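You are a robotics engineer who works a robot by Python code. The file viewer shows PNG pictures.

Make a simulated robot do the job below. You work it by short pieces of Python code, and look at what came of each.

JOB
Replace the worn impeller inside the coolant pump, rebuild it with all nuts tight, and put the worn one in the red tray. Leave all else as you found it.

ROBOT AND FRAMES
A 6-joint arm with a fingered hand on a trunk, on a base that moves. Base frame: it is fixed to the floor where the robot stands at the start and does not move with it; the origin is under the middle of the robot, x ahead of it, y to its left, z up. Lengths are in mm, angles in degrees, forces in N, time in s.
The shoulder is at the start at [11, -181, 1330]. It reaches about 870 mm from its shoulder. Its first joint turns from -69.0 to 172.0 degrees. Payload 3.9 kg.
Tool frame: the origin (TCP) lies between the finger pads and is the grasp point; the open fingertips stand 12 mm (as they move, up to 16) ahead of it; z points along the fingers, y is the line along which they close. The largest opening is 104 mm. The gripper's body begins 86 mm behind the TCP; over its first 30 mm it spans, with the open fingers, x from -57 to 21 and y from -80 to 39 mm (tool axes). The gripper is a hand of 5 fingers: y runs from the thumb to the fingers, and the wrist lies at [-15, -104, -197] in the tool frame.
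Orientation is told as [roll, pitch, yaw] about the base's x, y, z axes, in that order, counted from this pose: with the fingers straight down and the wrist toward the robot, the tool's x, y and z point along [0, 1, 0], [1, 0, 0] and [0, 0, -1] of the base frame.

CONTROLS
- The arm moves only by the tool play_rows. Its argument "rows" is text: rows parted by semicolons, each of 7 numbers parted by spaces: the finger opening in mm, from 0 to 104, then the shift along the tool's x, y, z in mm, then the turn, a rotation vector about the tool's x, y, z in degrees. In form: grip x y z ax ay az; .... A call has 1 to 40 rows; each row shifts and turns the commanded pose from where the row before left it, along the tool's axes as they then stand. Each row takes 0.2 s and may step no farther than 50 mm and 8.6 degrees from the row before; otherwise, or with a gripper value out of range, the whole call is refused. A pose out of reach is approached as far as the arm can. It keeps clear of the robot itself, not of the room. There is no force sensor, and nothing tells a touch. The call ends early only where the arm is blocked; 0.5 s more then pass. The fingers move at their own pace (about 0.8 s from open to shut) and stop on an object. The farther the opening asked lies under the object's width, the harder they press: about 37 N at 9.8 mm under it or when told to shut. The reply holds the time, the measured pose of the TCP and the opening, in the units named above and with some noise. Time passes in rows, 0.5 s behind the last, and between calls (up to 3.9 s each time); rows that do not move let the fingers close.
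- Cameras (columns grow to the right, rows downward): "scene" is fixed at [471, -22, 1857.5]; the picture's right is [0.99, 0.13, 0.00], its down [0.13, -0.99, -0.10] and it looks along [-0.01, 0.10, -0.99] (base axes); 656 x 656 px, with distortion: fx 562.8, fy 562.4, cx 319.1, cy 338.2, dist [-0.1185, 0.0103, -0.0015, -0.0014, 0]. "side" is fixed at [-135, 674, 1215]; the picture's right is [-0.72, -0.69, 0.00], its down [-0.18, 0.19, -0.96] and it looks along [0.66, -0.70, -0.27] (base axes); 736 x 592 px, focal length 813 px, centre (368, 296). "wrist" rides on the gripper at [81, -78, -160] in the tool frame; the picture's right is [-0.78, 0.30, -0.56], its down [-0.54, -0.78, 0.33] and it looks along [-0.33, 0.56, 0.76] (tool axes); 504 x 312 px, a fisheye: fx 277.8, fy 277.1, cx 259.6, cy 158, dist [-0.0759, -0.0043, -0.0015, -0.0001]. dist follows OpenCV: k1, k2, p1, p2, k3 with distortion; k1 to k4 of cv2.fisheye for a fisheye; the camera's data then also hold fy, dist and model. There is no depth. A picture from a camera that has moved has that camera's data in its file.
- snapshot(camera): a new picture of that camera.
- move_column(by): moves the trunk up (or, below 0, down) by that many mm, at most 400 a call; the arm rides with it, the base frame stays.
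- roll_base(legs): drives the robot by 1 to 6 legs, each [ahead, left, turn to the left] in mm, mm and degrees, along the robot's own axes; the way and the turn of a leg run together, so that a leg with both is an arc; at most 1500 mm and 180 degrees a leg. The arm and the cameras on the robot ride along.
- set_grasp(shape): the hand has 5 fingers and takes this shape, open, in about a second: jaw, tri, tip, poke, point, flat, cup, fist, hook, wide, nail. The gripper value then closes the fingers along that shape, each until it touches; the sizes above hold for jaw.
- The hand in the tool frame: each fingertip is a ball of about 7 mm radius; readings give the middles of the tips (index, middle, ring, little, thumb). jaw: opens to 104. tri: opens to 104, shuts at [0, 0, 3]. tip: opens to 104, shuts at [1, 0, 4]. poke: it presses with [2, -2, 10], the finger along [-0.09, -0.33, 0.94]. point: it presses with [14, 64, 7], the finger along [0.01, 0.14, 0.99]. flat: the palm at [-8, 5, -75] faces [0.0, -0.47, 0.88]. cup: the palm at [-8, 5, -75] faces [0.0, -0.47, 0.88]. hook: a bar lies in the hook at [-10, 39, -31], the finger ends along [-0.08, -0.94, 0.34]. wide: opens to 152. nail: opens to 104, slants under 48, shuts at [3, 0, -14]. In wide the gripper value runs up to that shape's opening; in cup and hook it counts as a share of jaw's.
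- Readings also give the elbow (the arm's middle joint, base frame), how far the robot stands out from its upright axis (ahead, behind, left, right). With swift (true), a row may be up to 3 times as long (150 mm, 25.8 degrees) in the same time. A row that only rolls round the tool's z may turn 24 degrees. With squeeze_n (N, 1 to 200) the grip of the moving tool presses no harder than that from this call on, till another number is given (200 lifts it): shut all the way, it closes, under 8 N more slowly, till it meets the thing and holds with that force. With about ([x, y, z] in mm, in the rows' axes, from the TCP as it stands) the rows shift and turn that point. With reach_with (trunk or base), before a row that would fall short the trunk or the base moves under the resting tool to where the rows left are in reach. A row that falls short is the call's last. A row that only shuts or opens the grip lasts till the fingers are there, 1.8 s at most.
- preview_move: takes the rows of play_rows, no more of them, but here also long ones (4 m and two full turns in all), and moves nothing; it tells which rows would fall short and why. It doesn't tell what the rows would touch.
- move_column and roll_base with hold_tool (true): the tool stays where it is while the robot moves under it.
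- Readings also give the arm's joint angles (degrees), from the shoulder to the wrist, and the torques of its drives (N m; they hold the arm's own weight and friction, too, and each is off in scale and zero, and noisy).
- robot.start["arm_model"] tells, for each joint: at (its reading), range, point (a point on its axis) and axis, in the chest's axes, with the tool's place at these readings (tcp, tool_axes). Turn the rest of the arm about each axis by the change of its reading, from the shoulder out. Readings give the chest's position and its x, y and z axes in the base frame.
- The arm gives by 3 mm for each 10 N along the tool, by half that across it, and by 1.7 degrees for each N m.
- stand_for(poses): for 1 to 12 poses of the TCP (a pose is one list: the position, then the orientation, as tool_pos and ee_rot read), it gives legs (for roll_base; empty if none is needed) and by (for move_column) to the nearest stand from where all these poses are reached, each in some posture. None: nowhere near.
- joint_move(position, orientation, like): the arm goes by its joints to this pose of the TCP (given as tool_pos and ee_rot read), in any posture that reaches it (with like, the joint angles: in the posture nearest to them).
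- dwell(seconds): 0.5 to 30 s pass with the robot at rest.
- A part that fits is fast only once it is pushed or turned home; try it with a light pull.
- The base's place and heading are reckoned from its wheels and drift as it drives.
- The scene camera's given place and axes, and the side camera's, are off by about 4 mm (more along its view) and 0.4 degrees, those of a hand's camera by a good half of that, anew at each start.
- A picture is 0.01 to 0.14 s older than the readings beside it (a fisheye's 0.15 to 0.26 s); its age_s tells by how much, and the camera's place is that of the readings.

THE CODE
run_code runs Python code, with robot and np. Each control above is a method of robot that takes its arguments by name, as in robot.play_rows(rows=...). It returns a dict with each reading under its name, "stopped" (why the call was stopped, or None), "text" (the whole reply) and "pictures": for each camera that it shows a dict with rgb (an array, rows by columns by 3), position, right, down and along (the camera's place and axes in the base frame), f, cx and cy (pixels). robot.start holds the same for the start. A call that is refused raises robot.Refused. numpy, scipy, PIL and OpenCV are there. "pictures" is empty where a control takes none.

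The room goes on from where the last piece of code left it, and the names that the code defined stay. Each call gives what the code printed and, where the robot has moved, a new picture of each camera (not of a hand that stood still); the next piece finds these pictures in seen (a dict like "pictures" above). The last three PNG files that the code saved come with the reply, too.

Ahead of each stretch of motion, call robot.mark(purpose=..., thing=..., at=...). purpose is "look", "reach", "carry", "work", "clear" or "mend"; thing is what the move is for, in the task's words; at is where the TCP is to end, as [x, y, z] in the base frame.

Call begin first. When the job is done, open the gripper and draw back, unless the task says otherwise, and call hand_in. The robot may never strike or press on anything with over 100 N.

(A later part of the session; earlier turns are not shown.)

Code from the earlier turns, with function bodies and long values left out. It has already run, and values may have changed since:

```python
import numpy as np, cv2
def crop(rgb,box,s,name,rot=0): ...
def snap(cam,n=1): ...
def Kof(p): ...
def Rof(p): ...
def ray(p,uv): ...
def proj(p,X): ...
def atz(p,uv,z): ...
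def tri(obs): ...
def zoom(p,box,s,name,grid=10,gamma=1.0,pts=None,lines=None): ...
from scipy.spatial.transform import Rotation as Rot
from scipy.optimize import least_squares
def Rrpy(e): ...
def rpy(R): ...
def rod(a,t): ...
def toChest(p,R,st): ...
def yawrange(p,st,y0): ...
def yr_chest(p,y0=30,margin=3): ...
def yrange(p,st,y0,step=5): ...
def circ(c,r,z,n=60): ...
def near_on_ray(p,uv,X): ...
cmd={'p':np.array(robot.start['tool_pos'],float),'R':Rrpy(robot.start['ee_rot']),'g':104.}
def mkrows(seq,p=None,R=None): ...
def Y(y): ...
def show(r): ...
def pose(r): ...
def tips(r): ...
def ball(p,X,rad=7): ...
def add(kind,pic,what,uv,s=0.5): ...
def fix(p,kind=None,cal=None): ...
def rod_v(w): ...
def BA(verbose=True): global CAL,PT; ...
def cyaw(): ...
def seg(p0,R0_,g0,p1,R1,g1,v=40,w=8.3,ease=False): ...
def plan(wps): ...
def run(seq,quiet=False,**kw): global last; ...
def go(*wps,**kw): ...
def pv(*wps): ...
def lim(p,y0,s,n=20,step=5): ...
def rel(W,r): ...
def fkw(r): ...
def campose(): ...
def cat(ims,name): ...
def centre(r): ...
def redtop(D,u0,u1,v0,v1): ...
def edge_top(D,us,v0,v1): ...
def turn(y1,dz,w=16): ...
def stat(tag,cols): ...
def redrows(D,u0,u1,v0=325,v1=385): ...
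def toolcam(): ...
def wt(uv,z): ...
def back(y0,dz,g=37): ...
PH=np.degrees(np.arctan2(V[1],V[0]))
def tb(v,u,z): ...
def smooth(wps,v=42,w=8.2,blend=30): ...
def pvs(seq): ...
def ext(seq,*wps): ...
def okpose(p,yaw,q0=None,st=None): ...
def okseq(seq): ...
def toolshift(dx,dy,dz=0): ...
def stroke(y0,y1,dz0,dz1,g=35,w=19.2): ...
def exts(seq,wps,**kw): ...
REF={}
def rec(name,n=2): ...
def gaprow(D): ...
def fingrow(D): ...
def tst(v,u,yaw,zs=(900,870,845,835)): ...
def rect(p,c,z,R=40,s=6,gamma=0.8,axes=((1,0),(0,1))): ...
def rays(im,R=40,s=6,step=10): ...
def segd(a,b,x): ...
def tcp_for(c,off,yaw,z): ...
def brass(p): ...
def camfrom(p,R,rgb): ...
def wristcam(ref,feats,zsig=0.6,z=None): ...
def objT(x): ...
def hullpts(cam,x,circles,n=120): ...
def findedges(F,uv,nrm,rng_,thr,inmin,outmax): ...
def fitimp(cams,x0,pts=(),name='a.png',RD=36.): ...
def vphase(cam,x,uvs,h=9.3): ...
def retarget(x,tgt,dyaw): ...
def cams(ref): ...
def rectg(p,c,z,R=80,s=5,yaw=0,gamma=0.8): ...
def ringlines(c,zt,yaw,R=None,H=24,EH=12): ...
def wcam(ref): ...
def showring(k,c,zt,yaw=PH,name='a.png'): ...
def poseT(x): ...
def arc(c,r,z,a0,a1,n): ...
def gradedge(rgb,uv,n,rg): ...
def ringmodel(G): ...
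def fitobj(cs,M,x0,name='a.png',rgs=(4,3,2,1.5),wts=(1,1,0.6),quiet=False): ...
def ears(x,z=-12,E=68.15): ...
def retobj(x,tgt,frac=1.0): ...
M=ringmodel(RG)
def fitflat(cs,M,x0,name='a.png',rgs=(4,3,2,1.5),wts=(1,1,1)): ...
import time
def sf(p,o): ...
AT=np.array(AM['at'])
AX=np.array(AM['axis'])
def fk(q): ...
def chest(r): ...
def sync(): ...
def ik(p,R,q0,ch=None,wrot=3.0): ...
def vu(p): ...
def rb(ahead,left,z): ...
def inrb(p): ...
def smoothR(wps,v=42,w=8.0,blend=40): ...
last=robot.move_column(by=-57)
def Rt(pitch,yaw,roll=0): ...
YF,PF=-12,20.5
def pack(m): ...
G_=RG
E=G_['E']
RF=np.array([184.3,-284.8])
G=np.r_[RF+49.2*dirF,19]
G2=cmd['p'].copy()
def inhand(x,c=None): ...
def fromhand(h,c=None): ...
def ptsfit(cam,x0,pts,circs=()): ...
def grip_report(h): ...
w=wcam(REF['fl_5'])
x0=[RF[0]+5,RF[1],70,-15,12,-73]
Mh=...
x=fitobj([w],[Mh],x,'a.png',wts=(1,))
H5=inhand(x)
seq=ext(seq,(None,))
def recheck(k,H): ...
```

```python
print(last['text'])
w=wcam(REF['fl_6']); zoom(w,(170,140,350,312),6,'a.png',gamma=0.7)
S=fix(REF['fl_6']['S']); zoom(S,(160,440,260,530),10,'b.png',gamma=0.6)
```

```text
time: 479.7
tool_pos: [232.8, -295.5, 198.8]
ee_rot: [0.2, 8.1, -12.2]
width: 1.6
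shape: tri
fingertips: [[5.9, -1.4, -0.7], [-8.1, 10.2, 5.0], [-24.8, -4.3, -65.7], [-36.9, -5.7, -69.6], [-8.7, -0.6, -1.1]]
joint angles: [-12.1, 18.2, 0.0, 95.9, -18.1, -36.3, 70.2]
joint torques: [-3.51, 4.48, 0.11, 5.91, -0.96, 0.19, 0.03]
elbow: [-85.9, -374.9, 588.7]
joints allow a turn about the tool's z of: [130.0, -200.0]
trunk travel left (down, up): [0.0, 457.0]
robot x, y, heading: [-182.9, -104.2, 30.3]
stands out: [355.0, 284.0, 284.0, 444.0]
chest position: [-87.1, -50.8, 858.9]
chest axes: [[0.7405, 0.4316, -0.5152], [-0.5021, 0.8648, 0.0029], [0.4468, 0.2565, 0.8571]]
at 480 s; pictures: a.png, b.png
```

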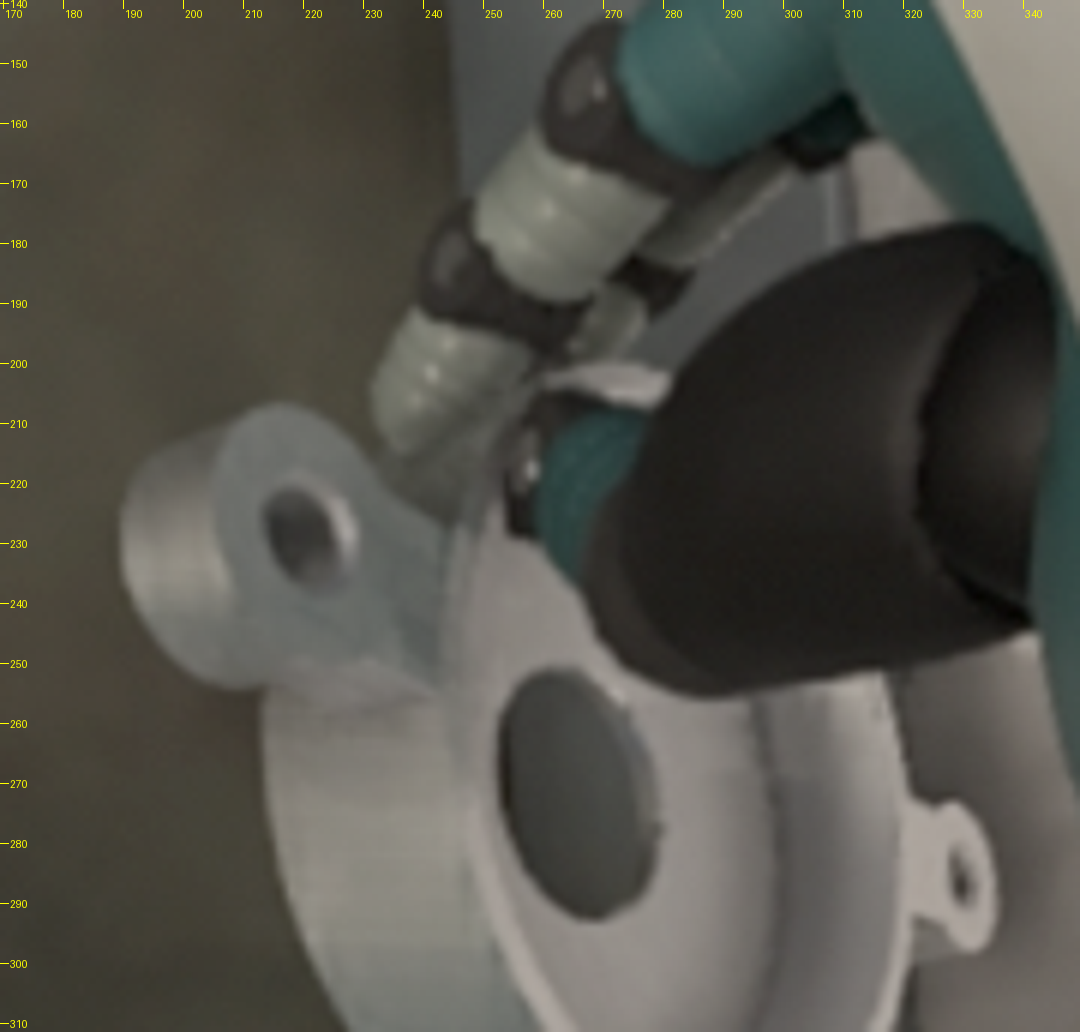

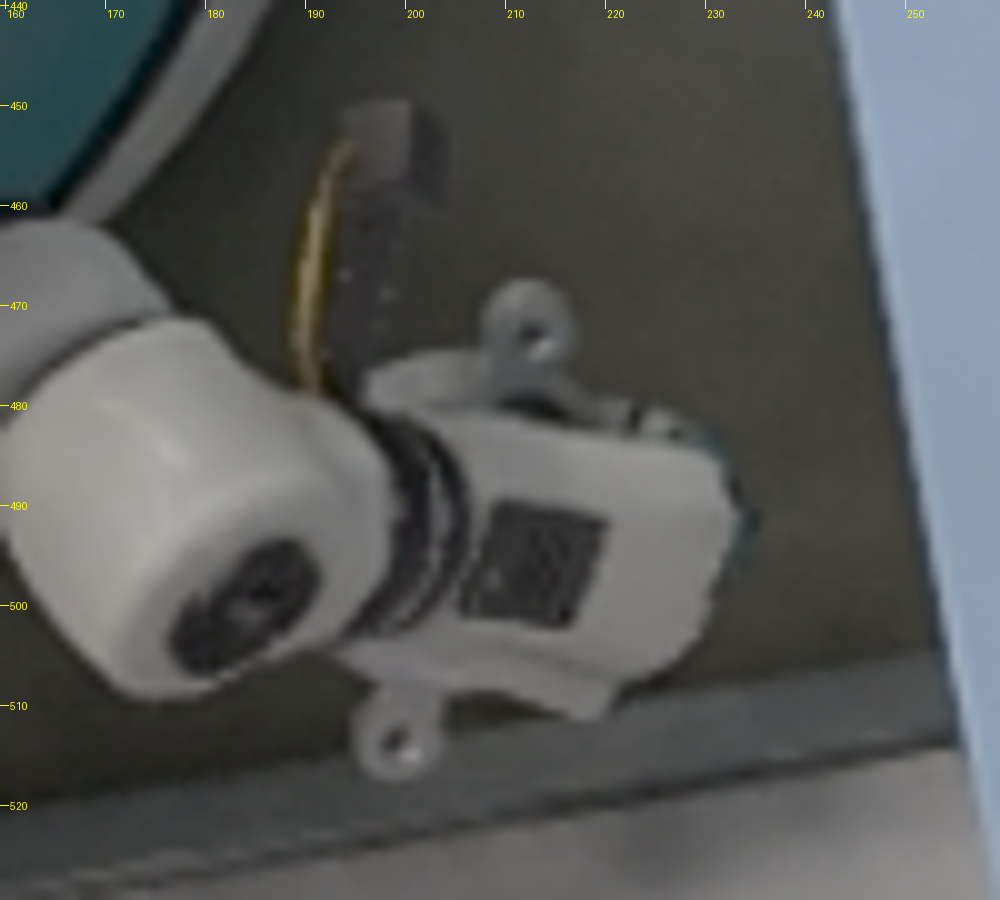

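```python
best=None
for t1 in (10,30):
  for t2 in (-10,15):
    x0=[195,-310,190,t1,t2,-35]
    def res(y):
        c0,R=poseT(y); o=[proj(w,c0+R@np.array(l,float))-uv for l,uv in [((0,68.1,0),(220.8,227.7)),((0,-68.1,0),(329.8,285.5)),((0,0,-21),(266.3,271.5))]]
        o+=[proj(S,c0+R@np.array(l,float))-uv-DS for l,uv in [((0,68.1,0),(212.6,472.3)),((0,-68.1,0),(199.4,513.6))]]
        for (cx_,r_,z_),uvs in [(((0,0),49.7,-24),[(213,260),(216,283),(226,309)]),(((0,0),49.7,0),[(317,255),(319.5,302),(246,280),(258,309)])]:
            L=proj(w,c0+arc(cx_,r_,z_,0,360,721)[0]@R.T); o.append([np.linalg.norm(L-u,axis=1).min() for u in np.array(uvs,float)])
        o=np.concatenate(o); o[6:10]*=0.3; return o
    DS=np.array([0,0.]); s=least_squares(res,x0,diff_step=1e-3)
    if best is None or s.cost<best.cost: best=s
x=best.x; print(x,np.round(best.fun,1)); H6=inhand(x); grip_report(H6)
c0,R=poseT(x); print('world axis',R[:,2])
L=[arc((0,0),49.7,0,0,360,90)[0],arc((0,0),49.7,-24,0,360,90)[0],arc((0,0),16.5,-21,0,360,60)[0],arc((0,68.1),11.5,0,0,360,40)[0],arc((0,-68.1),11.5,0,0,360,40)[0]]
zoom(w,(170,140,350,312),5,'a.png',gamma=0.7,lines=[proj(w,c0+l@R.T) for l in L])
```

```text
[ 196.85 -327.94  213.88   16.13   22.1   -26.62] [-0.1  0.2  0.2  0.3 -0.7 -0.2  0.3 -1.1  0.5 -1.3  0.3  0.3  0.2  0.2  0.2  0.2  0.1]
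ring in tool [-40.1 -29.8  -9.8] axis [-0.24  0.26 -0.93] tips r [53.5 52.2 43. ] depth [-12.3 -11.2  -8.2] az [49. 28. 38.]
world axis [ 0.33 -0.32  0.89]
at 480 s; pictures: a.png
```

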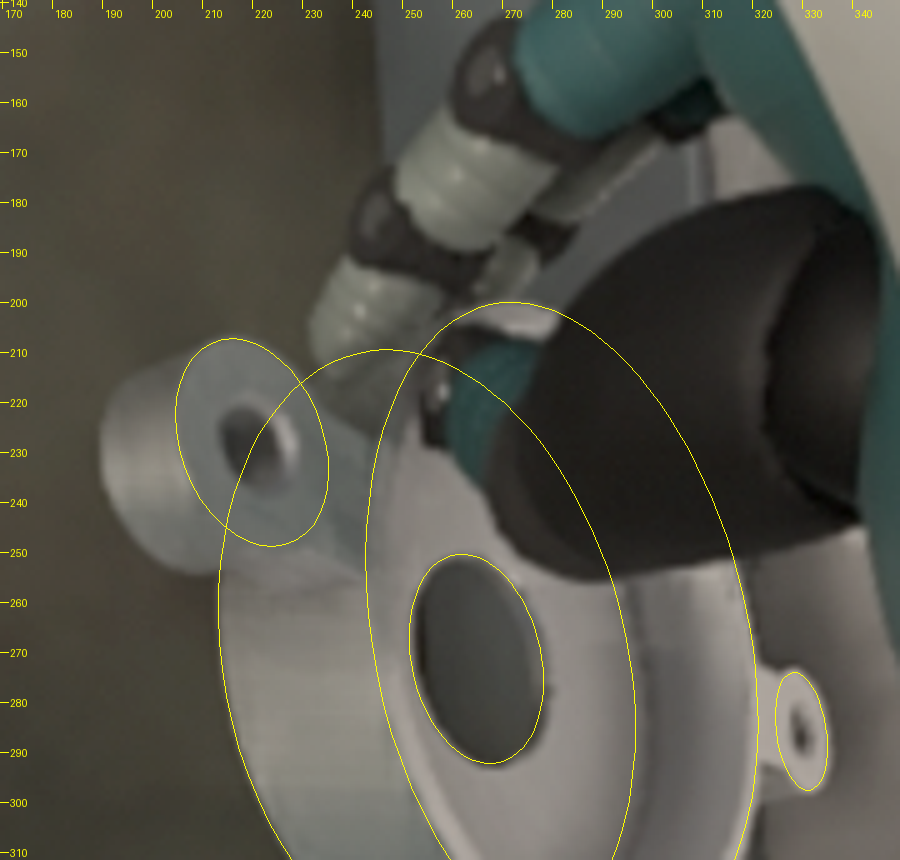

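```python
Mh2=pack([arc((0,E),11.6,0,20,150,10),arc((0,E),11.6,-12,60,170,10),arc((0,0),G_['Rh'],G_['zf'],-20,250,16),arc((0,0),49.7,-24,105,150,10),arc((0,0),49.7,0,-75,-50,6),arc((0,-E),11.6,0,-170,-20,10)])
x=fitobj([w],[Mh2],x,None,wts=(1,)); H6=inhand(x); grip_report(H6)
def recheck(k,H,Mm=None):
    rec(k,3); w=wcam(REF[k]); x=fitobj([w],[Mm or Mh2],fromhand(H),'a.png',wts=(1,),rgs=(6,4,3,2,1.5)); h=inhand(x); grip_report(h); print(last['fingertips']); return h
p0=np.array(last['tool_pos'])
last=robot.move_column(by=150); print(last['tool_pos'],last['ee_rot'],last['stopped'],last['chest position'],last['time'])
cmd['p']=cmd['p']+[0,0,150]
H7=recheck('fl_7',H6)
```

```text
fit [ 196.79 -326.71  216.81   16.74   22.99  -26.09] n [56] rms 0.6 sd [0.13 0.43 0.79 0.32 0.37 0.23]
ring in tool [-38.9 -30.5 -12.7] axis [-0.25  0.28 -0.93] tips r [52.9 52.5 43. ] depth [-14.2 -12.7  -9.9] az [46. 25. 34.]
[231.2, -295.5, 347.6] [0.0, 8.3, -12.1] None [-149.5, -88.8, 1038.4] 482.2
fit [ 195.67 -333.83  350.39   10.81   22.74  -31.5 ] n [27] rms 1.29 sd [0.27 0.95 1.76 0.73 0.79 0.37]
ring in tool [-46.1 -27.9   3.5] axis [-0.19  0.25 -0.95] tips r [61.  53.8 48. ] depth [-0.6  1.   2.6] az [61. 45. 56.]
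[[7.1, 1.9, 1.4], [-8.1, 10.2, 5.0], [-24.8, -4.3, -65.7], [-36.9, -5.7, -69.6], [-6.8, -0.5, 0.2]]
at 482 s; pictures: scene, wrist, side, a.png
```

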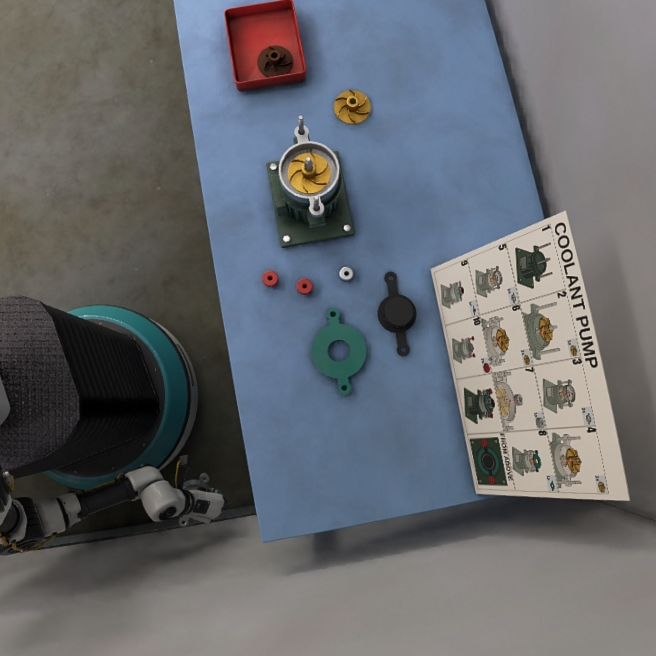

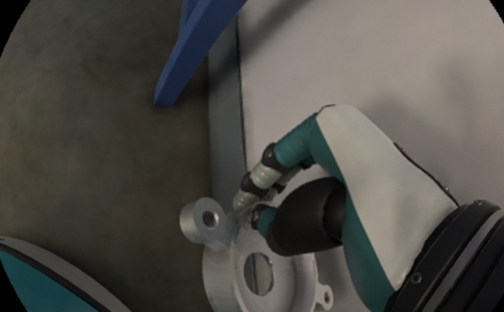

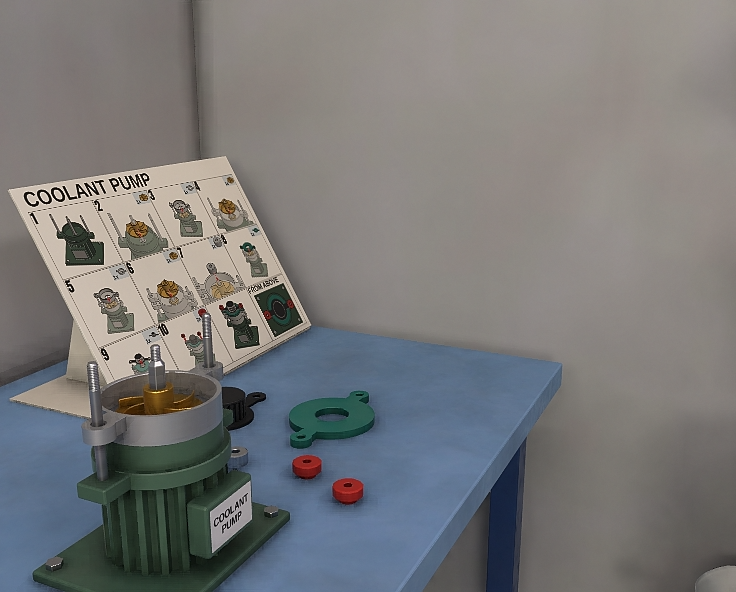

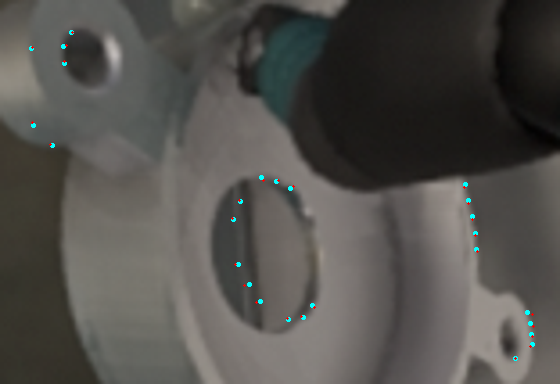

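```python
w=wcam(REF['fl_7']); zoom(w,(170,140,350,312),6,'b.png',gamma=0.7)
def pfit(w,x0,pts,circs):
    def res(y):
        c0,R=poseT(y); o=[proj(w,c0+R@np.array(l,float))-uv for l,uv in pts]
        for (cx_,r_,z_),uvs in circs:
            L=proj(w,c0+arc(cx_,r_,z_,0,360,1441)[0]@R.T); o.append([np.linalg.norm(L-u,axis=1).min() for u in np.array(uvs,float)])
        return np.concatenate(o)
    s=least_squares(res,x0,diff_step=1e-3); print(np.round(s.x,1),np.round(s.fun,1)); return s.x
x=pfit(w,fromhand(H6),[((0,68.1,0),(210.5,218)),((0,-68.1,0),(327.3,297)),((0,0,-21),(259.3,273.5))],[(((0,0),49.7,-24),[(202.5,262),(206,290)])])
x=fitobj([w],[Mh2],x,'a.png',wts=(1,),rgs=(3,2,1.5)); H7=inhand(x); grip_report(H7)
```

```text
[ 193.8 -320.5  367.5   12.8   21.8  -33.1] [ 0.2 -0.1  0.1 -0.2 -0.1  0.2  0.1  0.3]
fit [ 193.57 -319.93  368.08   12.8    21.14  -33.19] n [58] rms 0.71 sd [0.15 0.33 0.72 0.37 0.38 0.26]
ring in tool [-33.  -35.2 -13.3] axis [-0.23  0.22 -0.95] tips r [54.5 53.3 44.1] depth [-15.2 -13.3 -11.3] az [44. 25. 33.]
at 482 s; pictures: b.png, a.png
```

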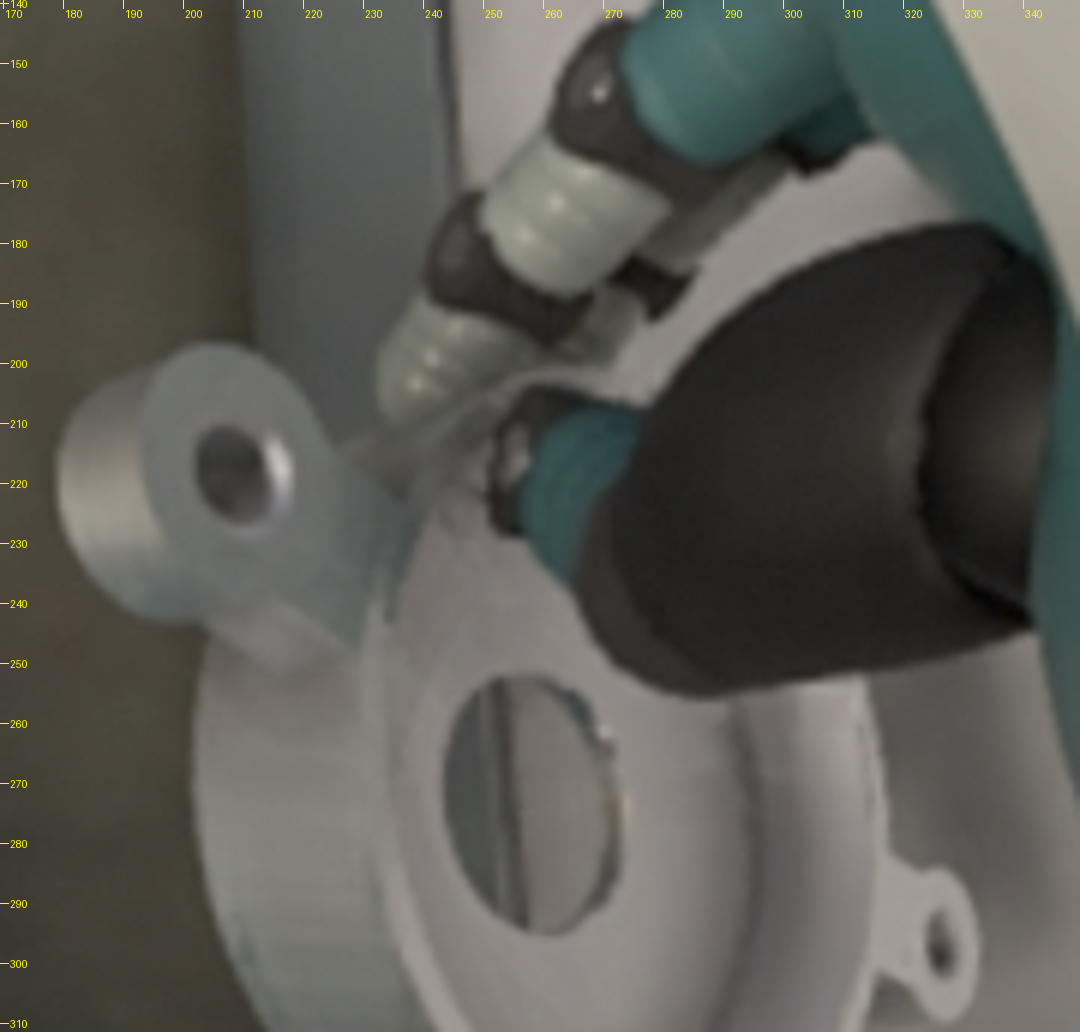

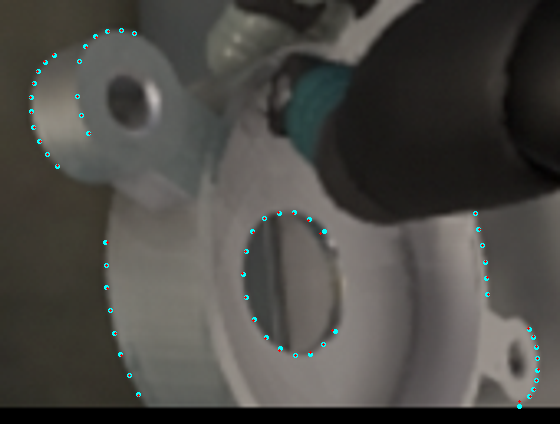

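```python
last=robot.move_column(by=305); print(last['tool_pos'],last['ee_rot'],last['stopped'],last['chest position'],last['time'],last['joint angles'])
cmd['p']=cmd['p']+[0,0,305]
H8=recheck('fl_8',H7)
```

```text
[231.9, -294.6, 653.0] [0.4, 8.4, -12.1] None [-207.7, -122.6, 1352.0] 486.4 [-15.9, 12.3, 0.0, 71.3, -15.1, -36.0, 58.5]
fit [ 193.65 -309.82  701.4    17.46    0.58  -33.63] n [15] rms 1.45 sd [0.48 1.19 3.64 0.8  3.6  0.36]
ring in tool [-23.1 -41.2 -41.1] axis [-0.3  -0.14 -0.94] tips r [33.4 24.1 63.7] depth [-50.8 -42.8 -48. ] az [27.  5. 27.]
[[5.3, -4.6, -1.6], [-9.6, -11.4, -4.4], [-24.8, -4.3, -65.7], [-36.9, -5.7, -69.6], [16.2, 21.9, -12.0]]
at 486 s; pictures: scene, wrist, side, a.png
```

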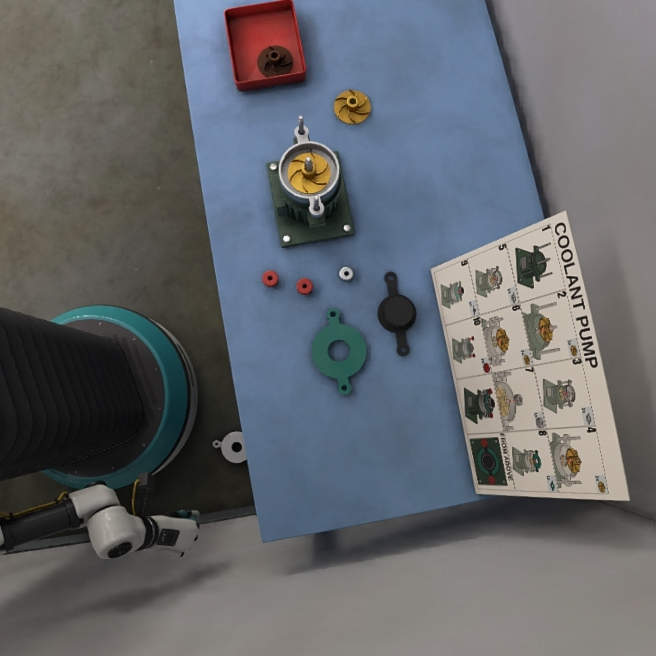

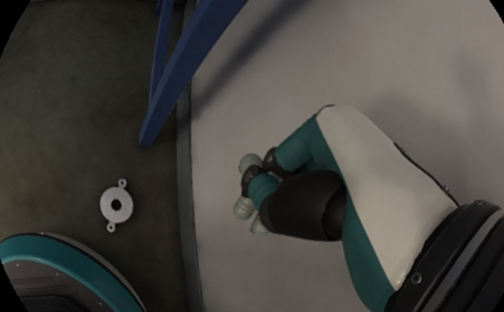

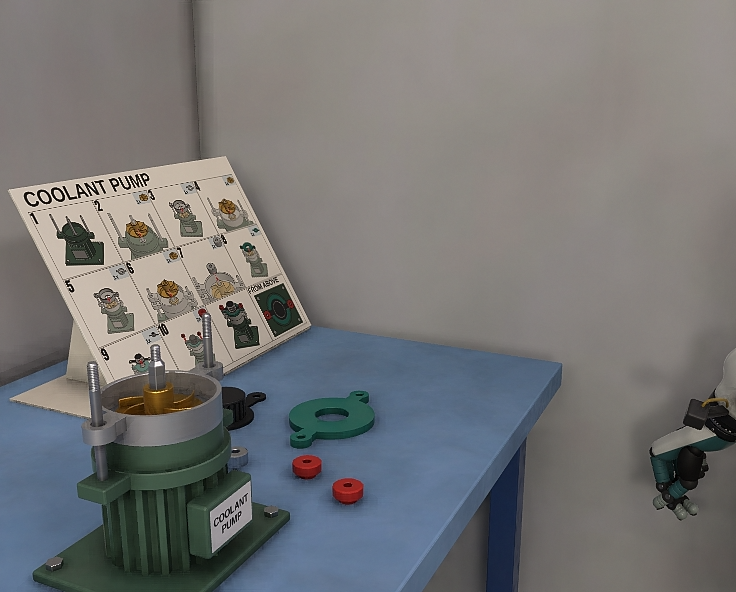

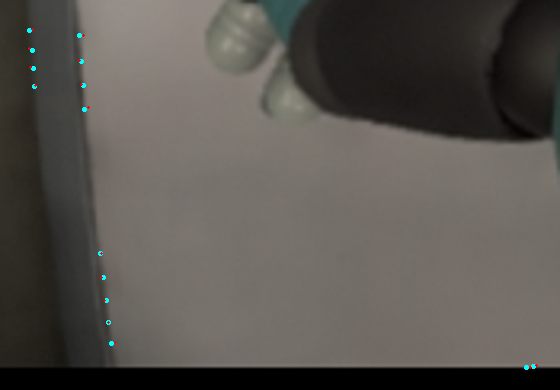

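```python
w=wcam(REF['fl_8']); S=fix(REF['fl_8']['S'])
cat([zoom(w,(85,165,150,245),10,None,gamma=0.8),zoom(S,(200,415,265,480),11,None,gamma=0.8)],'a.png')
print(atz(w,(116.3,204.8),24),atz(w,(122,183),12),atz(w,(111.3,227.7),12),atz(S,(234.5,447),24))
# creep of the wide grip in the earlier carries (ring top in tool z, from the side camera where it shows, else the wrist camera)
for k,yw in (('r2_10',PH),('r2_up',PH),('r2_hover2',-8),('r1_12',PH),('r1_40',PH),('r1_up',PH),('r1_hover2',PH),('r1b_lift',PH),('r1b_over',PH),('r1b_in',PH),('r2b_lift',-3)):
    r=REF[k]; p=r['cmd']['p']; x=fitobj([wcam(r)],[M[2]],[p[0],p[1],p[2]+1,0,0,yw-PH],None,wts=(1,),quiet=True); h=inhand(x,r['cmd'])
    print(k,r['r']['time'],np.round(h[0],1),np.round(h[1][:,2],3),np.array(r['r']['fingertips'])[[0,1,4]].tolist())
zoom(REF['r1b_over']['D'],(60,220,250,370),6,'b.png',gamma=0.8)
```

```text
[ 243.43 -207.96   24.  ] [ 310.67 -205.63   12.  ] [ 174.96 -211.     12.  ] [ 232.34 -216.6    24.  ]
r2_10 305.2 [-0.2  0.4 12.1] [ 0.05 -0.23 -0.97] [[9.3, 56.4, 4.1], [-7.9, 54.1, 4.7], [0.8, -52.6, 2.7]]
r2_up 306.9 [ 2.3 -6.3  6. ] [ 0.1  -0.42 -0.9 ] [[9.3, 56.4, 4.1], [-7.9, 54.1, 4.7], [0.8, -52.6, 2.7]]
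r2_hover2 311.5 [ 1.2 -0.2 -3.4] [-0.01  0.05 -1.  ] [[8.3, 55.5, 3.8], [-8.7, 53.6, 3.7], [-0.8, -52.7, 3.6]]
r1_12 346.2 [ 0.6 -1.1 -4.6] [-0.02  0.06 -1.  ] [[9.9, 53.6, 3.7], [-8.9, 52.7, 3.6], [0.0, -53.7, 2.8]]
r1_40 347.9 [ 0.8 -1.8 -5.9] [-0.08  0.09 -0.99] [[9.9, 53.6, 3.7], [-8.9, 52.7, 3.6], [0.5, -54.1, 2.3]]
r1_up 349.8 [ 0.6 -1.6 -4.6] [-0.04  0.04 -1.  ] [[9.9, 53.6, 3.7], [-8.9, 52.7, 3.6], [-0.5, -54.2, 2.9]]
r1_hover2 353.7 [ 0.3 -2.3 -4.2] [ 0.   -0.01 -1.  ] [[9.6, 52.7, 3.7], [-7.8, 52.9, 4.8], [-1.8, -55.2, 3.2]]
r1b_lift 406.3 [ 0.2 -3.1 -4.8] [-0.07 -0.03 -1.  ] [[7.4, 52.5, 4.7], [-8.0, 52.4, 3.5], [0.7, -54.8, 3.4]]
r1b_over 409.9 [-0.1 -3.5 -4.9] [-0.11 -0.06 -0.99] [[7.4, 52.5, 4.7], [-9.0, 51.9, 3.8], [-0.1, -55.0, 3.3]]
r1b_in 411.5 [-0.2 -2.6 -3.5] [-0.11  0.   -0.99] [[7.4, 52.5, 4.7], [-9.0, 51.9, 3.8], [-0.1, -55.0, 3.3]]
r2b_lift 447.0 [ 0.6 -0.4 -4.4] [-0.02  0.03 -1.  ] [[8.9, 55.3, 4.1], [-7.8, 54.3, 5.1], [-0.7, -53.2, 2.9]]
at 486 s; pictures: a.png, b.png
```

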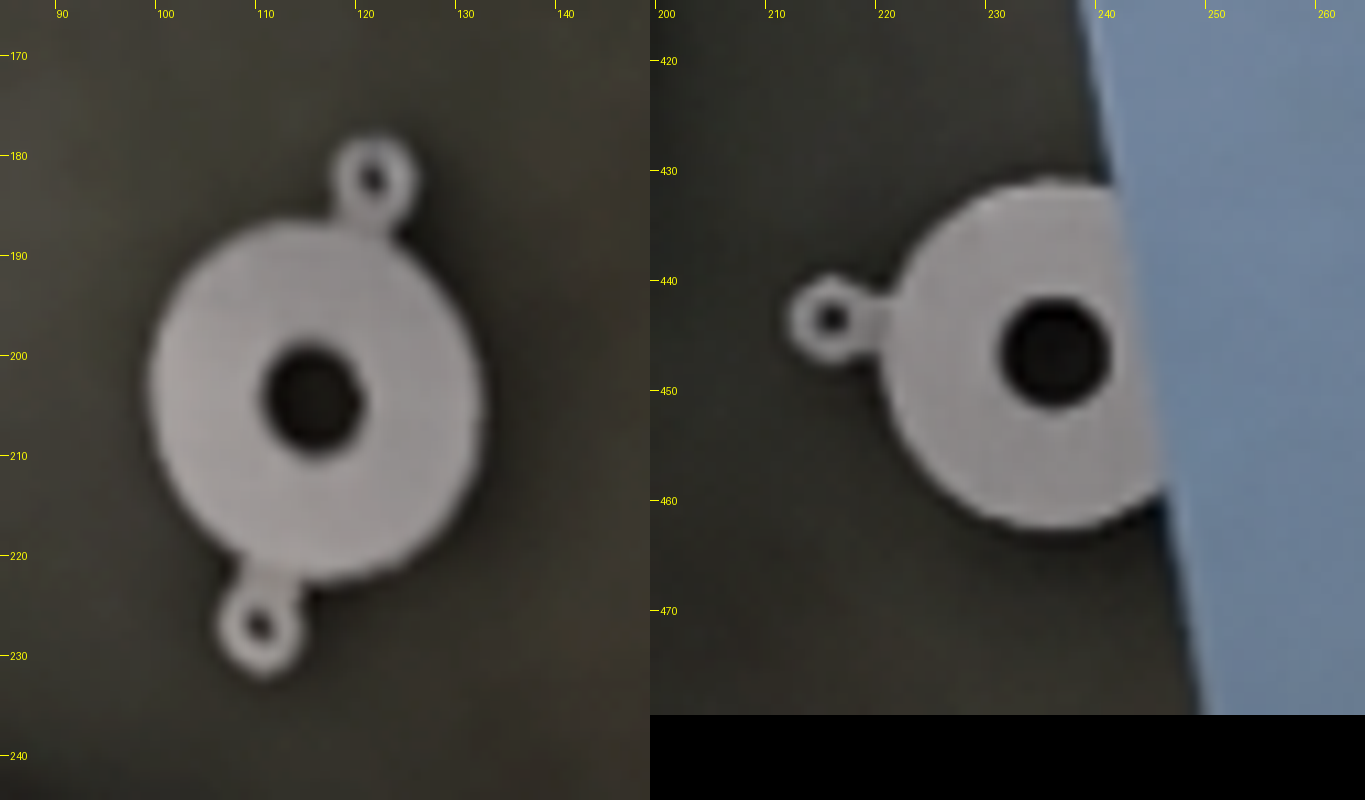

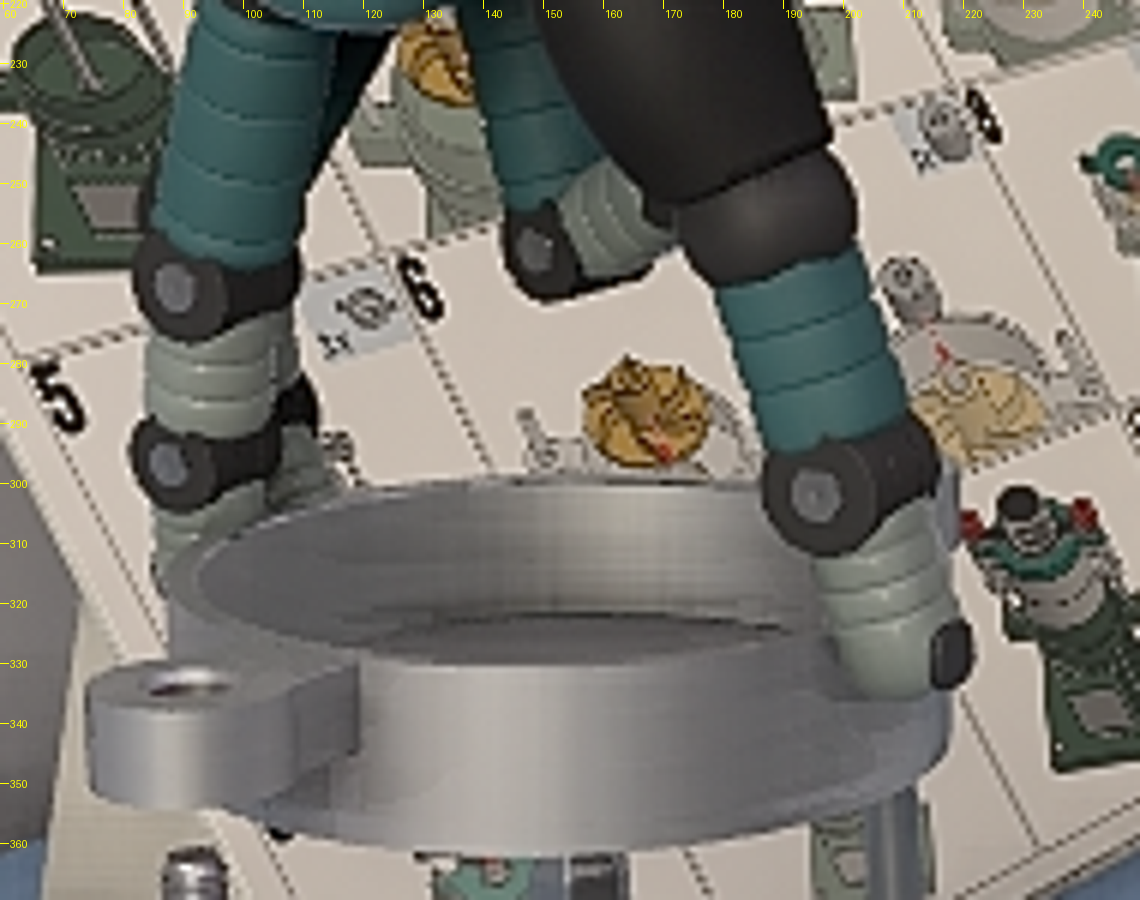

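```python
RF=np.array([243.4,-208.0]); 
r1_=REF['fl_1']['r']; cpL,cRL=chest(r1_); bL=np.array(r1_['robot x, y, heading'])
def chest_at(b,cp=cpL,cR=cRL,b0=bL):
    Rz=Rot.from_rotvec([0,0,np.radians(b[2]-b0[2])]).as_matrix(); return np.r_[b[:2],0]+Rz@(cp-np.r_[b0[:2],0]),Rz@cR
def inb(p,b): a=np.radians(b[2]); d=np.array(p)[:2]-b[:2]; return np.array([d@[np.cos(a),np.sin(a)],d@[-np.sin(a),np.cos(a)],p[2]])
def sols_for(P_,R_,ch,starts):
    out=[]
    for qq in starts:
        q,e,er=ik(P_,R_,qq,ch)
        if e<0.3 and er<0.2 and not any(np.abs(q-s).max()<3 for s in out): out.append(q)
    return out
ST=([22,10,0,35,-60,-20,110],[22,10,0,35,60,20,-20],[22,10,0,35,0,20,30],[22,10,0,35,-120,-20,160],[22,10,0,35,-40,20,60])
for o in ((-8,4,-28),(0,4,-28),(-8,8,-28)):
  R_=Rrpy(o); a=np.radians(o[2]); P_=np.r_[RF+32.5*np.array([np.cos(a),np.sin(a)]),16.5]; wr=P_+R_@[-15,-104,-197]
  for rad in (350,365):
    h=30.3; az=np.radians(h-51); b=np.r_[wr[:2]-rad*np.array([np.cos(az),np.sin(az)]),h]
    s=sols_for(P_,R_,chest_at(b),ST); cam=inb(P_+R_@[81,-78,-160],b)
    print(o,rad,np.round(b),vu([*b[:2],0]),'wrist z',round(wr[2]),'cam r',round(np.hypot(*cam[:2])),[np.round(q).astype(int).tolist() for q in s])
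# the base's profile: outline rays seen from two places
w1=wcam(REF['fl_1']); w3=wcam(REF['fl_6']); w8=wcam(REF['fl_8'])
zoom(w8,(0,210,170,312),6,'a.png',gamma=0.7,lines=[proj(w8,circ(bL[:2],r_,z_)) for r_,z_ in((284,60),(284,200),(270,270))])
zoom(w1,(0,70,200,312),4,'b.png',gamma=0.7,lines=[[tuple(u) for u in proj(w1,np.c_[bL[0]+r_*np.cos(np.radians(np.arange(-50,30,2))),bL[1]+r_*np.sin(np.radians(np.arange(-50,30,2))),np.full(40,z_)])] for r_,z_ in((284,60),(284,200),(270,270))])
```

```text
(-8, 4, -28) 350 [-129.  -46.   30.] [-634.  203.    0.] wrist z 220 cam r 393 [[25, 9, 0, 16, -94, -23, 149], [21, 13, 0, 44, 137, 29, -84]]
(-8, 4, -28) 365 [-143.  -41.   30.] [-645.  194.    0.] wrist z 220 cam r 408 [[27, 10, 0, 12, -98, -22, 153], [23, 14, 0, 41, 138, 28, -85]]
(0, 4, -28) 350 [-142.  -71.   30.] [-654.  222.    0.] wrist z 220 cam r 396 [[25, 11, 0, 17, -110, -19, 169], [21, 13, 0, 44, 135, 23, -78]]
(0, 4, -28) 365 [-156.  -65.   30.] [-665.  213.    0.] wrist z 220 cam r 411 [[23, 14, 0, 41, 136, 22, -78]]
(-8, 8, -28) 350 [-116.  -53.   30.] [-624.  214.    0.] wrist z 226 cam r 390 [[22, 8, 0, 22, -80, -21, 135], [19, 14, 0, 45, 147, 29, -93]]
(-8, 8, -28) 365 [-130.  -48.   30.] [-635.  204.    0.] wrist z 226 cam r 404 [[24, 9, 0, 19, -82, -20, 137], [21, 15, 0, 43, 149, 28, -94]]
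at 486 s; pictures: a.png, b.png
```

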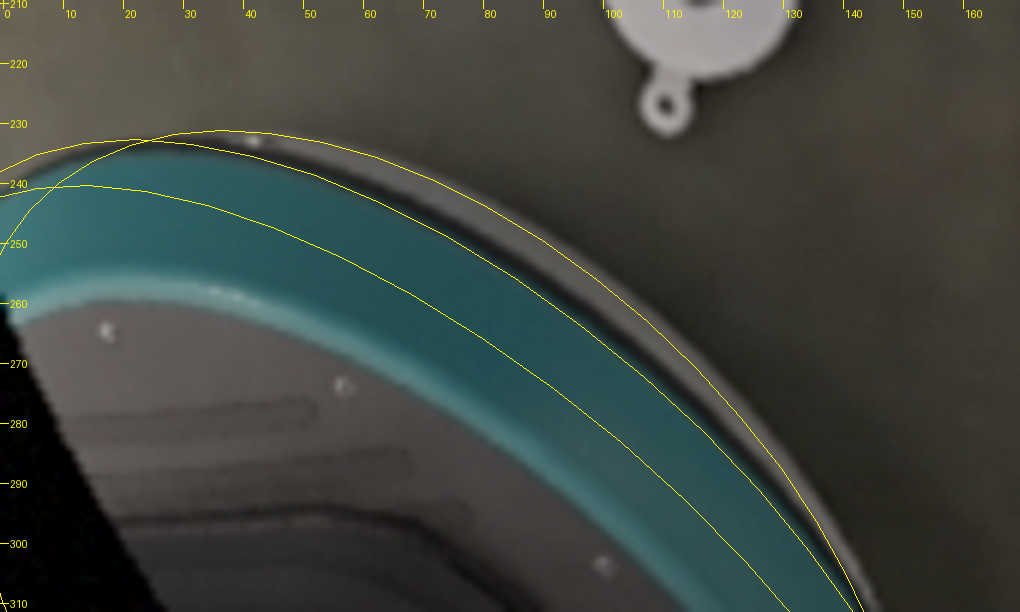

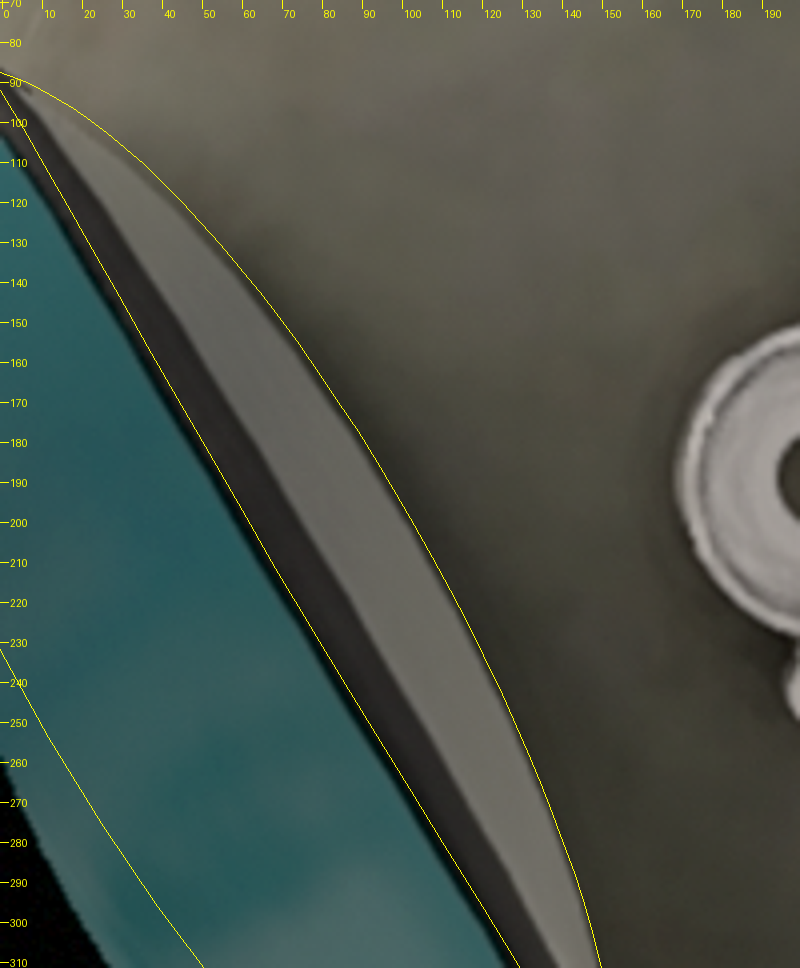

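```python
def keypts(q,ch):
    cp,cR=ch; p,R,pts=fk(q)
    # forearm end: where axes 5 and 6 meet
    q6=np.array(q,float); Rm=np.eye(3)
    for i in (0,1,3,4): Rm=Rm@Rot.from_rotvec(AX[i]/np.linalg.norm(AX[i])*np.radians(q[i]-AT[i])).as_matrix()
    fe=pts[5]-61.8*(Rm@AX[5]); return dict(elbow=cp+cR@pts[3],fe=cp+cR@fe,wr=cp+cR@pts[5],cam=cp+cR@(p+R@[81,-78,-160]))
ST=([22,10,0,35,-30,-20,130],[22,10,0,35,30,20,-40],[22,10,0,35,0,20,30],[22,10,0,35,10,-30,120])
for yaw,roll in ((-88,0),(-88,-10),(-88,8),(92,0),(92,-10)):
  for h in (30,40,50):
    o=(roll,4,yaw); R_=Rrpy(o); a=np.radians(yaw); P_=np.r_[RF+32.5*np.array([np.cos(a),np.sin(a)]),16.5]; wr=P_+R_@[-15,-104,-197]
    rad=400; az=np.radians(h-53); b=np.r_[wr[:2]-rad*np.array([np.cos(az),np.sin(az)]),h]; ch=chest_at(b)
    for q in sols_for(P_,R_,ch,ST):
        k=keypts(q,ch); print(o,h,'base',np.round(b[:2]),vu([*b[:2],0])[:2],np.round(q).astype(int).tolist(),{n:(round(np.hypot(*inb(v,b)[:2])),round(v[2])) for n,v in k.items()})
```

```text
(0, 4, -88) 30 base [-142.    5.] [-630.  150.] [38, 18, 0, 9, 156, 32, -44] {'elbow': (351, 530), 'fe': (456, 244), 'wr': (400, 221), 'cam': (497, 182)}
(0, 4, -88) 40 base [-163.  -61.] [-671.  206.] [36, 18, 0, 10, 164, 36, -42] {'elbow': (347, 529), 'fe': (454, 243), 'wr': (400, 221), 'cam': (499, 182)}
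at 486 s; pictures: none, as the robot has not moved
```

```python
b0=np.array([0,0,0.]); ch0=chest_at(b0)
t=time.time(); RES={}
for pitch in (4,8):
  for ry in (-135,-120,-105,-90,-60,15,30,45,60):
    best=None
    for rad in (355,375,395):
      for az in (-60,-50):
        R_=Rrpy((0,pitch,ry)); off=R_@[-15,-104,-197]; P_=np.array([rad*np.cos(np.radians(az))-off[0],rad*np.sin(np.radians(az))-off[1],16.5])
        st=([20,8,0,35,-20,-25,-ry+20],) if ry<0 else ([20,8,0,35,20,25,-ry],)
        for q in sols_for(P_,R_,ch0,st):
            k=keypts(q,ch0); rf=np.hypot(*k['fe'][:2])
            if rf>=335 and (best is None or q[3]>best[0][3]): best=(q,rad,az,rf,k['fe'][2],P_)
    if best: print(pitch,ry,np.round(best[0]).astype(int).tolist(),'wr',best[1:3],'fe',round(best[3]),round(best[4]),'tcp',np.round(best[5]))
    else: print(pitch,ry,None)
print(time.time()-t)
```

```text
4 -135 None
4 -120 None
4 -105 None
4 -90 None
4 -60 [26, 10, 0, 15, -107, -20, 168] wr (355, -50) fe 339 214 tcp [ 286. -342.   16.]
4 15 None
4 30 None
4 45 None
4 60 None
8 -135 [30, 6, 0, 18, -23, -40, 154] wr (395, -50) fe 338 213 tcp [ 211. -367.   16.]
8 -120 [31, 7, 0, 15, -34, -34, 151] wr (395, -50) fe 335 212 tcp [ 229. -376.   16.]
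8 -105 [31, 7, 0, 12, -48, -28, 150] wr (395, -50) fe 336 211 tcp [ 249. -379.   16.]
8 -90 [31, 9, 0, 10, -64, -23, 152] wr (395, -50) fe 341 212 tcp [ 269. -378.   16.]
8 -60 [26, 11, 0, 17, -99, -15, 159] wr (375, -50) fe 350 216 tcp [ 292. -345.   16.]
8 15 [27, 10, 0, 10, -37, 27, 26] wr (395, -60) fe 335 213 tcp [ 267. -308.   16.]
8 30 [31, 8, 0, 11, -55, 26, 29] wr (395, -50) fe 338 212 tcp [ 312. -252.   16.]
8 45 [31, 9, 0, 10, -68, 31, 27] wr (395, -50) fe 343 213 tcp [ 297. -239.   16.]
8 60 [22, 12, 0, 15, -73, 37, 19] wr (375, -60) fe 336 217 tcp [ 212. -252.   16.]
8.85514760017395
at 486 s; pictures: none, as the robot has not moved
```

```python
for yaw in (-88,-70,92):
  for h in (30.3,40):
    for rad,azr in ((360,-50),(375,-50),(360,-42)):
      o=(0,2,yaw); R_=Rrpy(o); a=np.radians(yaw); P_=np.r_[RF+32.5*np.array([np.cos(a),np.sin(a)]),15]; wr=P_+R_@[-15,-104,-197]
      az=np.radians(h+azr); b=np.r_[wr[:2]-rad*np.array([np.cos(az),np.sin(az)]),h]; ch=chest_at(b)
      st=([22,13,0,42,145,35,-50],) if yaw<0 else ([22,13,0,42,120,-35,-170],[22,13,0,42,120,-35,170])
      for q in sols_for(P_,R_,ch,st):
        k=keypts(q,ch); print(yaw,h,rad,azr,'base',np.round(b[:2]),vu([*b[:2],0])[:2],np.round(q).astype(int).tolist(),{n:(round(np.hypot(*inb(v,b)[:2])),round(v[2])) for n,v in k.items()},'u fe',vu(k['fe'])[1],'u el',vu(k['elbow'])[1])
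```

```text
-88 30.3 360 -50 base [-113.  -23.] [-611.  186.] [26, 14, 0, 31, 156, 46, -43] {'elbow': (299, 517), 'fe': (415, 240), 'wr': (360, 216), 'cam': (459, 178)} u fe 455.0 u el 411.0
-88 30.3 375 -50 base [-127.  -18.] [-623.  177.] [30, 15, 0, 26, 156, 43, -44] {'elbow': (313, 519), 'fe': (430, 240), 'wr': (375, 216), 'cam': (473, 178)} u fe 455.0 u el 402.0
-88 30.3 360 -42 base [-126.  -71.] [-639.  227.] [30, 11, 0, 30, 153, 49, -42] {'elbow': (295, 514), 'fe': (413, 239), 'wr': (360, 216), 'cam': (459, 178)} u fe 454.0 u el 428.0
-88 40 360 -50 base [-128.  -81.] [-644.  237.] [27, 14, 0, 29, 162, 48, -39] {'elbow': (301, 517), 'fe': (414, 238), 'wr': (360, 216), 'cam': (459, 178)} u fe 453.0 u el 425.0
-88 40 375 -50 base [-143.  -79.] [-658.  230.] [30, 15, 0, 23, 162, 45, -39] {'elbow': (316, 520), 'fe': (429, 238), 'wr': (375, 216), 'cam': (474, 178)} u fe 453.0 u el 415.0
-88 40 360 -42 base [-134. -131.] [-665.  282.] [31, 11, 0, 28, 158, 51, -37] {'elbow': (298, 514), 'fe': (412, 237), 'wr': (360, 216), 'cam': (458, 178)} u fe 452.0 u el 444.0
-70 30.3 360 -50 base [-132.  -31.] [-632.  188.] [25, 14, 0, 34, 147, 40, -52] {'elbow': (295, 516), 'fe': (415, 244), 'wr': (360, 216), 'cam': (452, 178)} u fe 449.0 u el 411.0
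-70 30.3 375 -50 base [-146.  -26.] [-643.  179.] [28, 15, 0, 30, 147, 38, -52] {'elbow': (307, 518), 'fe': (430, 244), 'wr': (375, 216), 'cam': (467, 178)} u fe 449.0 u el 403.0
-70 30.3 360 -42 base [-145.  -79.] [-660.  229.] [30, 10, 0, 33, 144, 44, -51] {'elbow': (290, 513), 'fe': (414, 243), 'wr': (360, 216), 'cam': (456, 178)} u fe 449.0 u el 429.0
-70 40 360 -50 base [-147.  -90.] [-665.  239.] [26, 14, 0, 32, 152, 43, -47] {'elbow': (297, 517), 'fe': (415, 242), 'wr': (360, 216), 'cam': (456, 178)} u fe 446.0 u el 427.0
-70 40 375 -50 base [-162.  -87.] [-678.  232.] [29, 15, 0, 28, 152, 41, -47] {'elbow': (310, 518), 'fe': (430, 242), 'wr': (375, 216), 'cam': (471, 178)} u fe 447.0 u el 418.0
-70 40 360 -42 base [-153. -140.] [-686.  284.] [30, 10, 0, 31, 149, 47, -46] {'elbow': (293, 513), 'fe': (414, 241), 'wr': (360, 216), 'cam': (458, 178)} u fe 446.0 u el 446.0
92 30.3 360 -50 base [ -78. -151.] [-619.  318.] [23, 7, 0, 43, 71, -39, -119] {'elbow': (256, 510), 'fe': (375, 247), 'wr': (360, 216), 'cam': (262, 178)} u fe 508.0 u el 508.0
92 30.3 375 -50 base [ -92. -146.] [-631.  309.] [26, 8, 0, 40, 73, -40, -121] {'elbow': (269, 511), 'fe': (392, 246), 'wr': (375, 216), 'cam': (277, 178)} u fe 509.0 u el 503.0
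92 30.3 360 -42 base [ -92. -199.] [-647.  360.] [27, 3, 0, 40, 65, -37, -115] {'elbow': (251, 508), 'fe': (378, 248), 'wr': (360, 216), 'cam': (261, 178)} u fe 505.0 u el 523.0
92 40 360 -50 base [ -94. -209.] [-653.  369.] [23, 8, 0, 43, 76, -35, -114] {'elbow': (257, 510), 'fe': (379, 248), 'wr': (360, 216), 'cam': (261, 178)} u fe 505.0 u el 530.0
92 40 375 -50 base [-109. -207.] [-666.  362.] [25, 9, 0, 40, 77, -35, -116] {'elbow': (270, 511), 'fe': (395, 248), 'wr': (375, 216), 'cam': (276, 178)} u fe 506.0 u el 524.0
92 40 360 -42 base [ -99. -259.] [-673.  415.] [27, 4, 0, 41, 69, -33, -110] {'elbow': (252, 508), 'fe': (380, 249), 'wr': (360, 216), 'cam': (263, 178)} u fe 502.0 u el 545.0
at 486 s; pictures: none, as the robot has not moved
```

```python
b=np.array(last['robot x, y, heading']); ch=chest_at(b)
for yaw in (-50,-60,-70):
  for pitch in (1,4):
    o=(0,pitch,yaw); R_=Rrpy(o); a=np.radians(yaw); P_=np.r_[RF+32.5*np.array([np.cos(a),np.sin(a)]),15]
    for q in sols_for(P_,R_,ch,([28,13,0,35,140,35,-55],)):
        k=keypts(q,ch); print(o,np.round(q).astype(int).tolist(),{n:(round(np.hypot(*inb(v,b)[:2])),round(v[2])) for n,v in k.items()})
# hover pose with the trunk up, to ride down 457 mm
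yaw=-62; R_=Rrpy((0,3,yaw)); a=np.radians(yaw); Pxy=RF+32.5*np.array([np.cos(a),np.sin(a)])
chT=chest(last); qa=np.array(last['joint angles'])
for z in (560,600):
    for q in sols_for(np.r_[Pxy,z],R_,chT,([0,13,0,60,140,45,-60],)):
        print('top',z,np.round(q).astype(int).tolist(),{n:(vu(v).tolist(),round(np.hypot(*inb(v,b)[:2]))) for n,v in keypts(q,chT).items()}); qb=q
    for q in sols_for(np.r_[Pxy,z-457],R_,ch,([0,13,0,70,140,45,-60],)): print('low',z-457,np.round(q).astype(int).tolist(),{n:(round(np.hypot(*inb(v,b)[:2])),round(v[2])) for n,v in keypts(q,ch).items()})
for s in np.linspace(0,1,7):
    q=qa+(qb-qa)*s; p,R,_=fk(q); print(round(s,2),vu(chT[0]+chT[1]@p),np.round(rpy(chT[1]@R)),{n:(vu(v).tolist()) for n,v in keypts(q,chT).items() if n in('cam','wr')})
```

```text
(0, 1, -50) [35, 9, 0, 27, 130, 36, -57] {'elbow': (304, 515), 'fe': (429, 245), 'wr': (376, 214), 'cam': (461, 176)}
(0, 4, -50) [33, 11, 0, 31, 139, 34, -65] {'elbow': (304, 515), 'fe': (437, 249), 'wr': (384, 219), 'cam': (467, 180)}
(0, 4, -60) [36, 10, 0, 26, 141, 38, -58] {'elbow': (314, 518), 'fe': (443, 248), 'wr': (389, 219), 'cam': (480, 180)}
low 103 [14, 15, 0, 74, 158, 62, -72] {'elbow': (275, 524), 'fe': (433, 338), 'wr': (388, 305), 'cam': (482, 267)}
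top 600 [11, 11, 0, 42, 152, 56, -73] {'elbow': ([-558.0, 460.0, 1039.0], 263), 'fe': ([-331.0, 462.0, 836.0], 433), 'wr': ([-357.0, 417.0, 802.0], 388), 'cam': ([-258.0, 425.0, 764.0], 481)}
low 143 [10, 17, 0, 86, 161, 70, -74] {'elbow': (283, 534), 'fe': (432, 379), 'wr': (388, 345), 'cam': (482, 307)}
0.0 [-373.  553.  655.] [  0.   8. -12.] {'wr': [-445.0, 528.0, 865.0], 'cam': [-378.0, 456.0, 825.0]}
0.17 [-332.  496.  644.] [19.  7. -4.] {'wr': [-438.0, 537.0, 836.0], 'cam': [-375.0, 451.0, 829.0]}
0.33 [-279.  474.  656.] [31. -4. -6.] {'wr': [-433.0, 530.0, 809.0], 'cam': [-367.0, 449.0, 829.0]}
0.5 [-238.  493.  668.] [ 37. -13. -20.] {'wr': [-425.0, 509.0, 789.0], 'cam': [-348.0, 444.0, 821.0]}
0.67 [-231.  530.  658.] [ 33. -16. -37.] {'wr': [-411.0, 479.0, 780.0], 'cam': [-317.0, 439.0, 808.0]}
0.83 [-266.  546.  627.] [ 20. -11. -52.] {'wr': [-388.0, 446.0, 785.0], 'cam': [-283.0, 436.0, 788.0]}
1.0 [-327.  507.  600.] [  0.   3. -62.] {'wr': [-357.0, 417.0, 802.0], 'cam': [-258.0, 425.0, 764.0]}
at 486 s; pictures: none, as the robot has not moved
```

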